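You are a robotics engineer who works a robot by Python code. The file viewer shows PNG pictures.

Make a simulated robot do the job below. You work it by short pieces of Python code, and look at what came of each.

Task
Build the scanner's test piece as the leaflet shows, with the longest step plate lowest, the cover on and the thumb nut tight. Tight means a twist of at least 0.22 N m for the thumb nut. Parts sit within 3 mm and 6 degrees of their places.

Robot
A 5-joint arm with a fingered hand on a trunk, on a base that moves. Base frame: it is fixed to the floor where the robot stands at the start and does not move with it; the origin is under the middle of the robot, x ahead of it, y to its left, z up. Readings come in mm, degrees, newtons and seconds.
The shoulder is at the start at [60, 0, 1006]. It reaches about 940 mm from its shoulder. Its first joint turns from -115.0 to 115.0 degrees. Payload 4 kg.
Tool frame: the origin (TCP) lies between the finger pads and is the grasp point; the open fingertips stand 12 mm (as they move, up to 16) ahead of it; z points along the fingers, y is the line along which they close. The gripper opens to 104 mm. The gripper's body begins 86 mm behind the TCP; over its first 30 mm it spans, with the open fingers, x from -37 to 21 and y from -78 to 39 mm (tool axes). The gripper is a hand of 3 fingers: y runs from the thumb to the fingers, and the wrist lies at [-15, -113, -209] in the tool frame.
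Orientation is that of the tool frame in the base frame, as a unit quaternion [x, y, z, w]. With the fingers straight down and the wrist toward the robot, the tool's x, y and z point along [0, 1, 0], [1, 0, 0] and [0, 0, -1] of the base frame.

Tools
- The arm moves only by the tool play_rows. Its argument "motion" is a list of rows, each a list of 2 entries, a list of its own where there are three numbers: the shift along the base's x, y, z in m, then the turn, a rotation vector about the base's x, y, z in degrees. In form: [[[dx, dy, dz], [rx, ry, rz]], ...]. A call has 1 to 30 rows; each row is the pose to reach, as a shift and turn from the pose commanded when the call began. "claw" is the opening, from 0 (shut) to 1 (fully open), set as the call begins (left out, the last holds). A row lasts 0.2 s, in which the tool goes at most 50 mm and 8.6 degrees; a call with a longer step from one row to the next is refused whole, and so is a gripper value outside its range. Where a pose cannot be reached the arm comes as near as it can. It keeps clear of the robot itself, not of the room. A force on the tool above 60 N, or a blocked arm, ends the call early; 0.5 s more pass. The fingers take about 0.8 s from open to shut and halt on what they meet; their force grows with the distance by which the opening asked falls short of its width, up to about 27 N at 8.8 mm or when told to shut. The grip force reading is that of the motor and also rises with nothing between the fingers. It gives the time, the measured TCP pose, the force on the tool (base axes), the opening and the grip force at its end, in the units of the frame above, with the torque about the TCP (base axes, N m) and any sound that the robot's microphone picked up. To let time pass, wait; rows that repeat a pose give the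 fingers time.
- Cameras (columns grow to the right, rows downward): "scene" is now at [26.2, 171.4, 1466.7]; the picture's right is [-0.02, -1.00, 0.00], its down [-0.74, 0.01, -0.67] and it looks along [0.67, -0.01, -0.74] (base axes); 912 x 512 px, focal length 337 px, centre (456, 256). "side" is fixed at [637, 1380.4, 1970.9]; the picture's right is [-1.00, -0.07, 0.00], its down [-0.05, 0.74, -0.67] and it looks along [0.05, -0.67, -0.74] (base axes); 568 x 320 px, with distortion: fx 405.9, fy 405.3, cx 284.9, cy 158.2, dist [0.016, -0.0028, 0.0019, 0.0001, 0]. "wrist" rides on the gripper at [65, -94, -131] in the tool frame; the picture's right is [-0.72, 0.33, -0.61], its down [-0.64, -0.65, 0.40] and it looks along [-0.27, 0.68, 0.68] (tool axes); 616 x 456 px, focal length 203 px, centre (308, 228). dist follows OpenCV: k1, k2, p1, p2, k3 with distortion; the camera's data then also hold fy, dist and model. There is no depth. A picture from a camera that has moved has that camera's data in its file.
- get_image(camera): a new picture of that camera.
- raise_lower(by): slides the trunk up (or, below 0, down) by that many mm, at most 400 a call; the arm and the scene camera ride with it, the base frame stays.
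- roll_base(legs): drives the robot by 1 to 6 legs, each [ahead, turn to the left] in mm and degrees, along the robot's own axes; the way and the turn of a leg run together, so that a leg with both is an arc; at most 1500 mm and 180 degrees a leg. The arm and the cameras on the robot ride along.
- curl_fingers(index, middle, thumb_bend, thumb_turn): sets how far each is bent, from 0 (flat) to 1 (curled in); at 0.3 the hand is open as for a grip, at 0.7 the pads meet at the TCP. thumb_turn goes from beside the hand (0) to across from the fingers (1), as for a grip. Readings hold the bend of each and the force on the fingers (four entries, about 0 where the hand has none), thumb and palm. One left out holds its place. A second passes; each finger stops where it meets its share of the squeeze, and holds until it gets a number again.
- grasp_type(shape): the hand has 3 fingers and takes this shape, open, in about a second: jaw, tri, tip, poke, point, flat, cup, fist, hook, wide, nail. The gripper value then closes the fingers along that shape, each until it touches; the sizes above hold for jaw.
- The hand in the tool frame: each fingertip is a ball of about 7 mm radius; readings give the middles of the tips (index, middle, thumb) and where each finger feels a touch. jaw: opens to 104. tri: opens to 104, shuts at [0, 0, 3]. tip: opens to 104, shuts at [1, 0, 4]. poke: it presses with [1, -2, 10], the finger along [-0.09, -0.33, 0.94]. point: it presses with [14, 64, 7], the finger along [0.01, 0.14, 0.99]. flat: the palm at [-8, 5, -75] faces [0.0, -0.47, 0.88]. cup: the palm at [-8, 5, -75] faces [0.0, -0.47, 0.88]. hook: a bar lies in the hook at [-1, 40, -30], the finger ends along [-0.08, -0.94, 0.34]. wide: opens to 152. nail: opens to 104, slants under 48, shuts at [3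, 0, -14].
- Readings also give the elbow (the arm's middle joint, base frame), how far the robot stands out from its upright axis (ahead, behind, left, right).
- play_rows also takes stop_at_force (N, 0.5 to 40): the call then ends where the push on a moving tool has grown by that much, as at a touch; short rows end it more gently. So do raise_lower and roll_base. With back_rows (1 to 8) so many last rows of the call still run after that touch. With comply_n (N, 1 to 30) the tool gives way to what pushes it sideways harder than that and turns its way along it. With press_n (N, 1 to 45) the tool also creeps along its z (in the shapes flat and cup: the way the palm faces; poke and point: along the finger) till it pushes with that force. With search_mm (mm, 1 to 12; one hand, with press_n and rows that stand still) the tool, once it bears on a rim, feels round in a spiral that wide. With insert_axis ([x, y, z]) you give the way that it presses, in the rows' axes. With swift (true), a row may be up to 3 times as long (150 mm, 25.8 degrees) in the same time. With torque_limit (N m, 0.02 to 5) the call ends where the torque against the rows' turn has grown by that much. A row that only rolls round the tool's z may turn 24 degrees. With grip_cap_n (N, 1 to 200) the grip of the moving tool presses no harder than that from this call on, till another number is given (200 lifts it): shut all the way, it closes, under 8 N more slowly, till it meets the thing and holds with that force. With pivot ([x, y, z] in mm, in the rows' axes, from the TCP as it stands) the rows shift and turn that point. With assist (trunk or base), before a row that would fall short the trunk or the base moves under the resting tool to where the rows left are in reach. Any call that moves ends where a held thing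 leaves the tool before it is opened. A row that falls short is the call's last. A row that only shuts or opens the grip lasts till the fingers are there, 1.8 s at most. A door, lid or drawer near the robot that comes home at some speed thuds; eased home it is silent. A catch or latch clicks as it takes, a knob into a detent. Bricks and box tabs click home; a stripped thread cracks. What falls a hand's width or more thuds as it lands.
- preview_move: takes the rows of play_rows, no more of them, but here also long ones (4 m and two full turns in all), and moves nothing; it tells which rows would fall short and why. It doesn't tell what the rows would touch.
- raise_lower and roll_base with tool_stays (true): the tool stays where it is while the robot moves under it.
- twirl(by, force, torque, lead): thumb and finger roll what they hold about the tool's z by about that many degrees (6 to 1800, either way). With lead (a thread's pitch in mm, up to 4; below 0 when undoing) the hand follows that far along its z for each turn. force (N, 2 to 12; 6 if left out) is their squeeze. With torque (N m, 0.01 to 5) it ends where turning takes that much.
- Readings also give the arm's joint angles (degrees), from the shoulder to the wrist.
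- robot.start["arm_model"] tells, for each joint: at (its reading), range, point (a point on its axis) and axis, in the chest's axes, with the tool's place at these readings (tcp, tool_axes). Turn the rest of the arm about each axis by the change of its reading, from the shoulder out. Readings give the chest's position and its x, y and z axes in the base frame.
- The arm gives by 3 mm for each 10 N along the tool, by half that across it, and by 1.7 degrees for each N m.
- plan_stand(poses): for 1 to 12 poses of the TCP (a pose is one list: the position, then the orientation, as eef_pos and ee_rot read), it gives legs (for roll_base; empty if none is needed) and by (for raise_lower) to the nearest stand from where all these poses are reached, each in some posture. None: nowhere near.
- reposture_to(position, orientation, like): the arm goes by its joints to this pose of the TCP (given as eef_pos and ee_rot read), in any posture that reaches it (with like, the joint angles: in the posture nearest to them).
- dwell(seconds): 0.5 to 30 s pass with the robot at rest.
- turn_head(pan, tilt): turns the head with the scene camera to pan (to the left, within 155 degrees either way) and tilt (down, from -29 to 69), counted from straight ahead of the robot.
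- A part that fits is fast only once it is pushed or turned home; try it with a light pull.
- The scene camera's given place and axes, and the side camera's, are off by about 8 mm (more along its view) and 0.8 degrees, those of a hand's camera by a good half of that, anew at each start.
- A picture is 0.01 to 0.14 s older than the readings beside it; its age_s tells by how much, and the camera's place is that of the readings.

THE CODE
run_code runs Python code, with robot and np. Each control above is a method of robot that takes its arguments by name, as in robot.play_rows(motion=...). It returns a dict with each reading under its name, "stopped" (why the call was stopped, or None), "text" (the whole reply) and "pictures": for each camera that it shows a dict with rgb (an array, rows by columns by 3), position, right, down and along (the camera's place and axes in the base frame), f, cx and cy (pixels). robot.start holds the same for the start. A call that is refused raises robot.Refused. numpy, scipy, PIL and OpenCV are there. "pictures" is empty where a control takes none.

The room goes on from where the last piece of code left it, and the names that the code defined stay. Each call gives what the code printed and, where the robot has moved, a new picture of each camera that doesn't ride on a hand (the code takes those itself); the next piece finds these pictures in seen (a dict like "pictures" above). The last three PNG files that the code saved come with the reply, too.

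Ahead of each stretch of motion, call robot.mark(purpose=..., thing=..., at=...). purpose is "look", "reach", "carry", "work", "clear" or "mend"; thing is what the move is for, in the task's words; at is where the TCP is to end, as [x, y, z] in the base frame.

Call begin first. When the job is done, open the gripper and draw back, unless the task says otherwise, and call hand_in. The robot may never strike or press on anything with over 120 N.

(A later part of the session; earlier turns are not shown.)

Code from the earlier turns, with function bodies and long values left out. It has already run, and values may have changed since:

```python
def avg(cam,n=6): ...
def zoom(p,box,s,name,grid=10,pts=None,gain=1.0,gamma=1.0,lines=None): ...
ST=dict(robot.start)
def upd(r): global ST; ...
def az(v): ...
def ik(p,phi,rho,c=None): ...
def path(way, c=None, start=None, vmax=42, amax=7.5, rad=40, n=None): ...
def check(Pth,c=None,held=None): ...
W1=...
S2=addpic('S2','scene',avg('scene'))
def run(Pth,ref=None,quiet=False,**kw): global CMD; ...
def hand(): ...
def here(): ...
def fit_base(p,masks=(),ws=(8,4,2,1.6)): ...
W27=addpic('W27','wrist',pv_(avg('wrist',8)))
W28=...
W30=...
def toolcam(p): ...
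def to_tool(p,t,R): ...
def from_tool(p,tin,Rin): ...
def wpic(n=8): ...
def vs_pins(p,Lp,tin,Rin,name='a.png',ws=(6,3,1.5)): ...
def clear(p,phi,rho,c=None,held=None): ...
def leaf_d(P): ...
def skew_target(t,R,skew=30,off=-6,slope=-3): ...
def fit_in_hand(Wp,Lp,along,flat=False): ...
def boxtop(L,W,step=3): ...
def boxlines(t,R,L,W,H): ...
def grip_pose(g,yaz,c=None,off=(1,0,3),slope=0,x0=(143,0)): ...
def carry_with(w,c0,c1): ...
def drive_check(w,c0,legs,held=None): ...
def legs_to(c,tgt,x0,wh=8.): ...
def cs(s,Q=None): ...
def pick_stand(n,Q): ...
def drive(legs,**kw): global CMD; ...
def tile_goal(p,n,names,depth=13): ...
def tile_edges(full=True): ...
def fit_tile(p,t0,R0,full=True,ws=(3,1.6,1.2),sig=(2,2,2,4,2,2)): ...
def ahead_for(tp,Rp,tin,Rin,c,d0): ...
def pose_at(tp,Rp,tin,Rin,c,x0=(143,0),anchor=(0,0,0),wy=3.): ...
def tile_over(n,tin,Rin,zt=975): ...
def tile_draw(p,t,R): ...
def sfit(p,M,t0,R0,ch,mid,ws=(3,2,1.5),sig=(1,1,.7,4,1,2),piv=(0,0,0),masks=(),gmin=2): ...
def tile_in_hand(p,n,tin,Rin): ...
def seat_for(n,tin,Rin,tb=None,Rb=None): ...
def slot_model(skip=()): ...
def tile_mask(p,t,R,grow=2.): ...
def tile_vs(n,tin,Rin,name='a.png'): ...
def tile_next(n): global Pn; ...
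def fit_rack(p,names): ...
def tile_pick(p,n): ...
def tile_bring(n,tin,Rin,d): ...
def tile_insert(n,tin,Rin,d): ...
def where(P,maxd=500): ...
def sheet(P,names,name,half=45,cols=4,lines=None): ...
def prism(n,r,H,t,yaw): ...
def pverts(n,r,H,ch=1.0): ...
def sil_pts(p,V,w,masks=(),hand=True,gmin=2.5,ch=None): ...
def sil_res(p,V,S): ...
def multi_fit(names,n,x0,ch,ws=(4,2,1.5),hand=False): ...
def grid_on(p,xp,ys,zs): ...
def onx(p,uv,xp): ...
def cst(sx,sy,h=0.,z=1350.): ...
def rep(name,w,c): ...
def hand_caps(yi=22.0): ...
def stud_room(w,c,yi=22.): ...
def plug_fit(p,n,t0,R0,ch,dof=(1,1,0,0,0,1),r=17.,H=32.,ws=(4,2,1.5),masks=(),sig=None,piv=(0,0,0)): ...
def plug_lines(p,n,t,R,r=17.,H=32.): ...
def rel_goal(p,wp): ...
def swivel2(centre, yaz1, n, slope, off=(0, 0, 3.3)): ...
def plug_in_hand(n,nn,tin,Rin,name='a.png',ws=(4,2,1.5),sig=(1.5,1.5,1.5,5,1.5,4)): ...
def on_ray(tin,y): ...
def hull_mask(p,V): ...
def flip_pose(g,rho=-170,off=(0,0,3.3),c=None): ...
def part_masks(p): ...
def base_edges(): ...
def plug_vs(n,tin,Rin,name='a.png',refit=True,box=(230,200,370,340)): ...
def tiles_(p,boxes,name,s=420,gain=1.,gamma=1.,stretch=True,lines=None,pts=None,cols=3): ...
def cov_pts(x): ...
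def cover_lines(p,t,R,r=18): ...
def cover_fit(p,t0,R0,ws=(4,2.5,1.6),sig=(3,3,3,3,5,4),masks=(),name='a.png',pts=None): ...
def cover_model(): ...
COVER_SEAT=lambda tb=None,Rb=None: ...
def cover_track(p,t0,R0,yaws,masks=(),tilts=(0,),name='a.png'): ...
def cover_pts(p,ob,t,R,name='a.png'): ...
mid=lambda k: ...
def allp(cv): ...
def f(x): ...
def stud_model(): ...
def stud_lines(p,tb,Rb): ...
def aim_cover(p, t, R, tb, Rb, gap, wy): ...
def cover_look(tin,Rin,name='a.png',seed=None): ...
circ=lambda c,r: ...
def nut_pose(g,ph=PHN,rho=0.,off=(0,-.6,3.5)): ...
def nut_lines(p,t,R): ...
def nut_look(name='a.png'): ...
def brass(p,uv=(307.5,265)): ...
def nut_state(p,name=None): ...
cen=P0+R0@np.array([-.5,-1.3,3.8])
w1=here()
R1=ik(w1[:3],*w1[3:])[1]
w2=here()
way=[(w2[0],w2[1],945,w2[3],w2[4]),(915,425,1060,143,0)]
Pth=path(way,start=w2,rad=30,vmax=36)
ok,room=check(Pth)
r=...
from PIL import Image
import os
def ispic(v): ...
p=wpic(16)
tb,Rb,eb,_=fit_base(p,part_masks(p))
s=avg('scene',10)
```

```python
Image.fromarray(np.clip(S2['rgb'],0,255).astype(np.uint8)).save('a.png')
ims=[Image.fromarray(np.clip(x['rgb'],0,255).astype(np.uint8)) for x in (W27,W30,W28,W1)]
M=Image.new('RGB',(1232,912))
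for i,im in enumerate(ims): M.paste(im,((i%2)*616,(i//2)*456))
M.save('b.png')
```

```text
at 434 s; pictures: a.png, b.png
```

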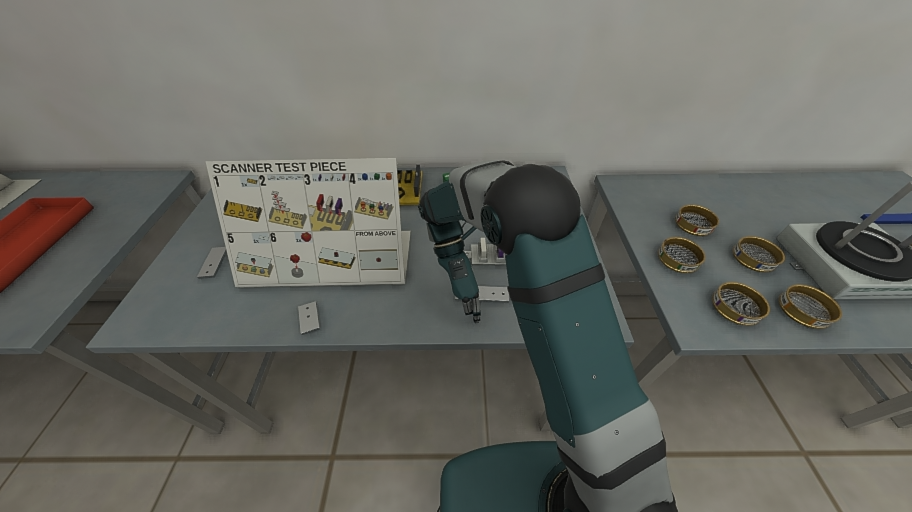

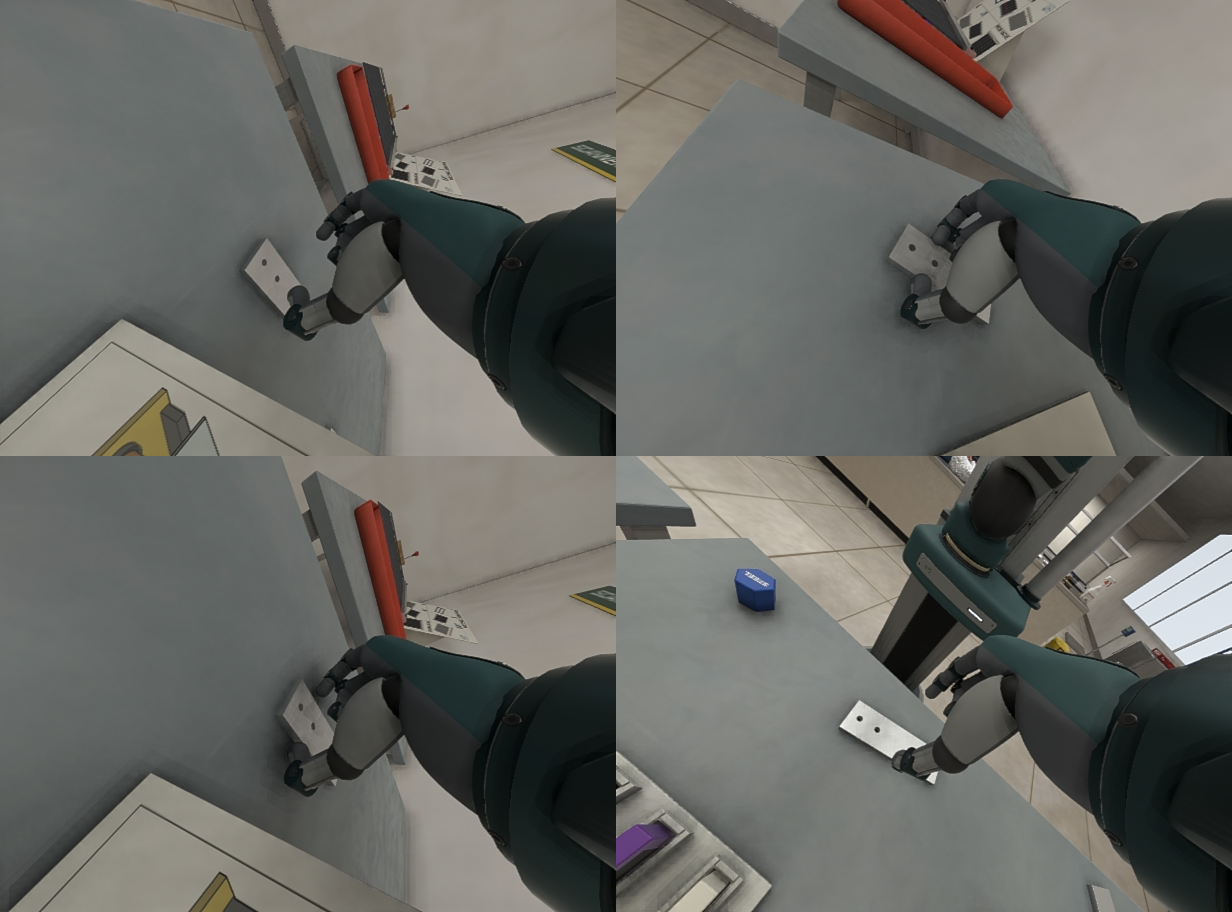

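```python
zoom(S2,(200,155,415,292),6,'a.png',gamma=.9)
zoom(S2,(345,170,405,230),16,'b.png',gamma=.9)
```

```text
at 434 s; pictures: a.png, b.png
```

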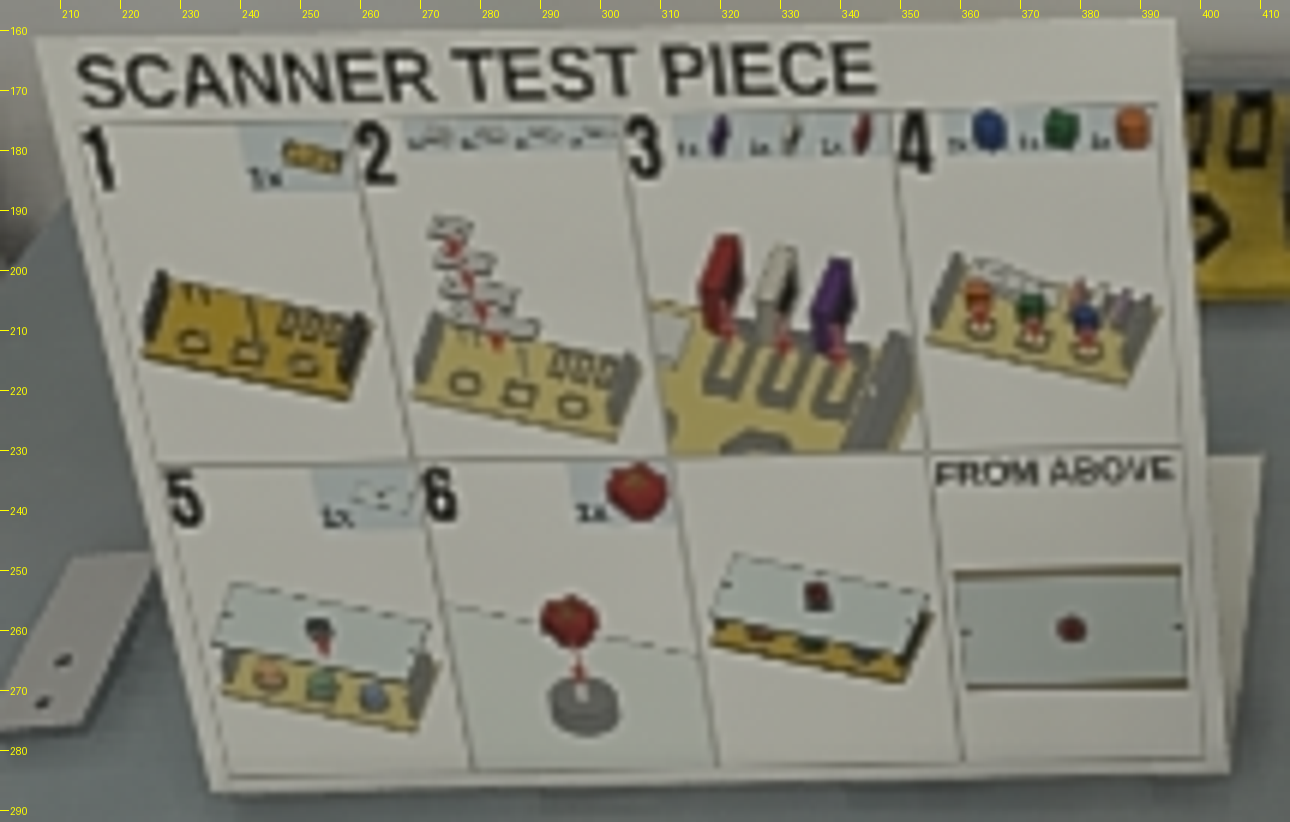

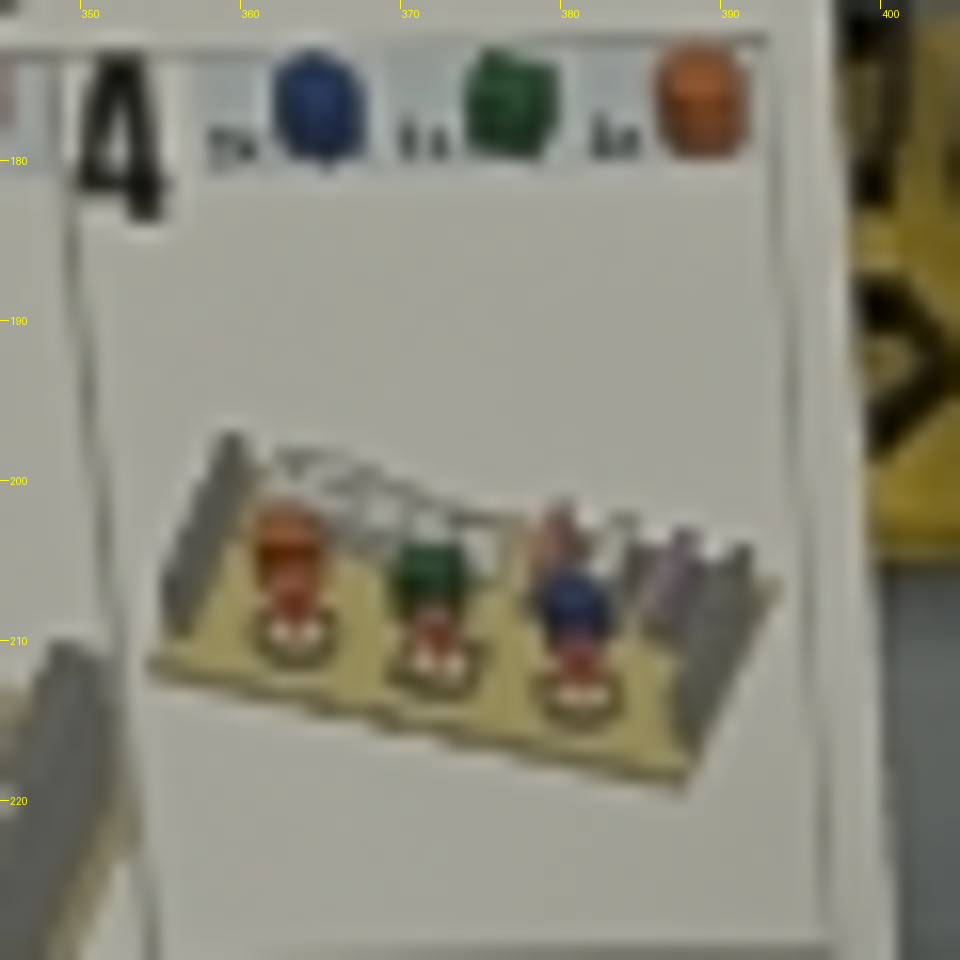

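Request:
hand_in()

```text
Handed in.
```

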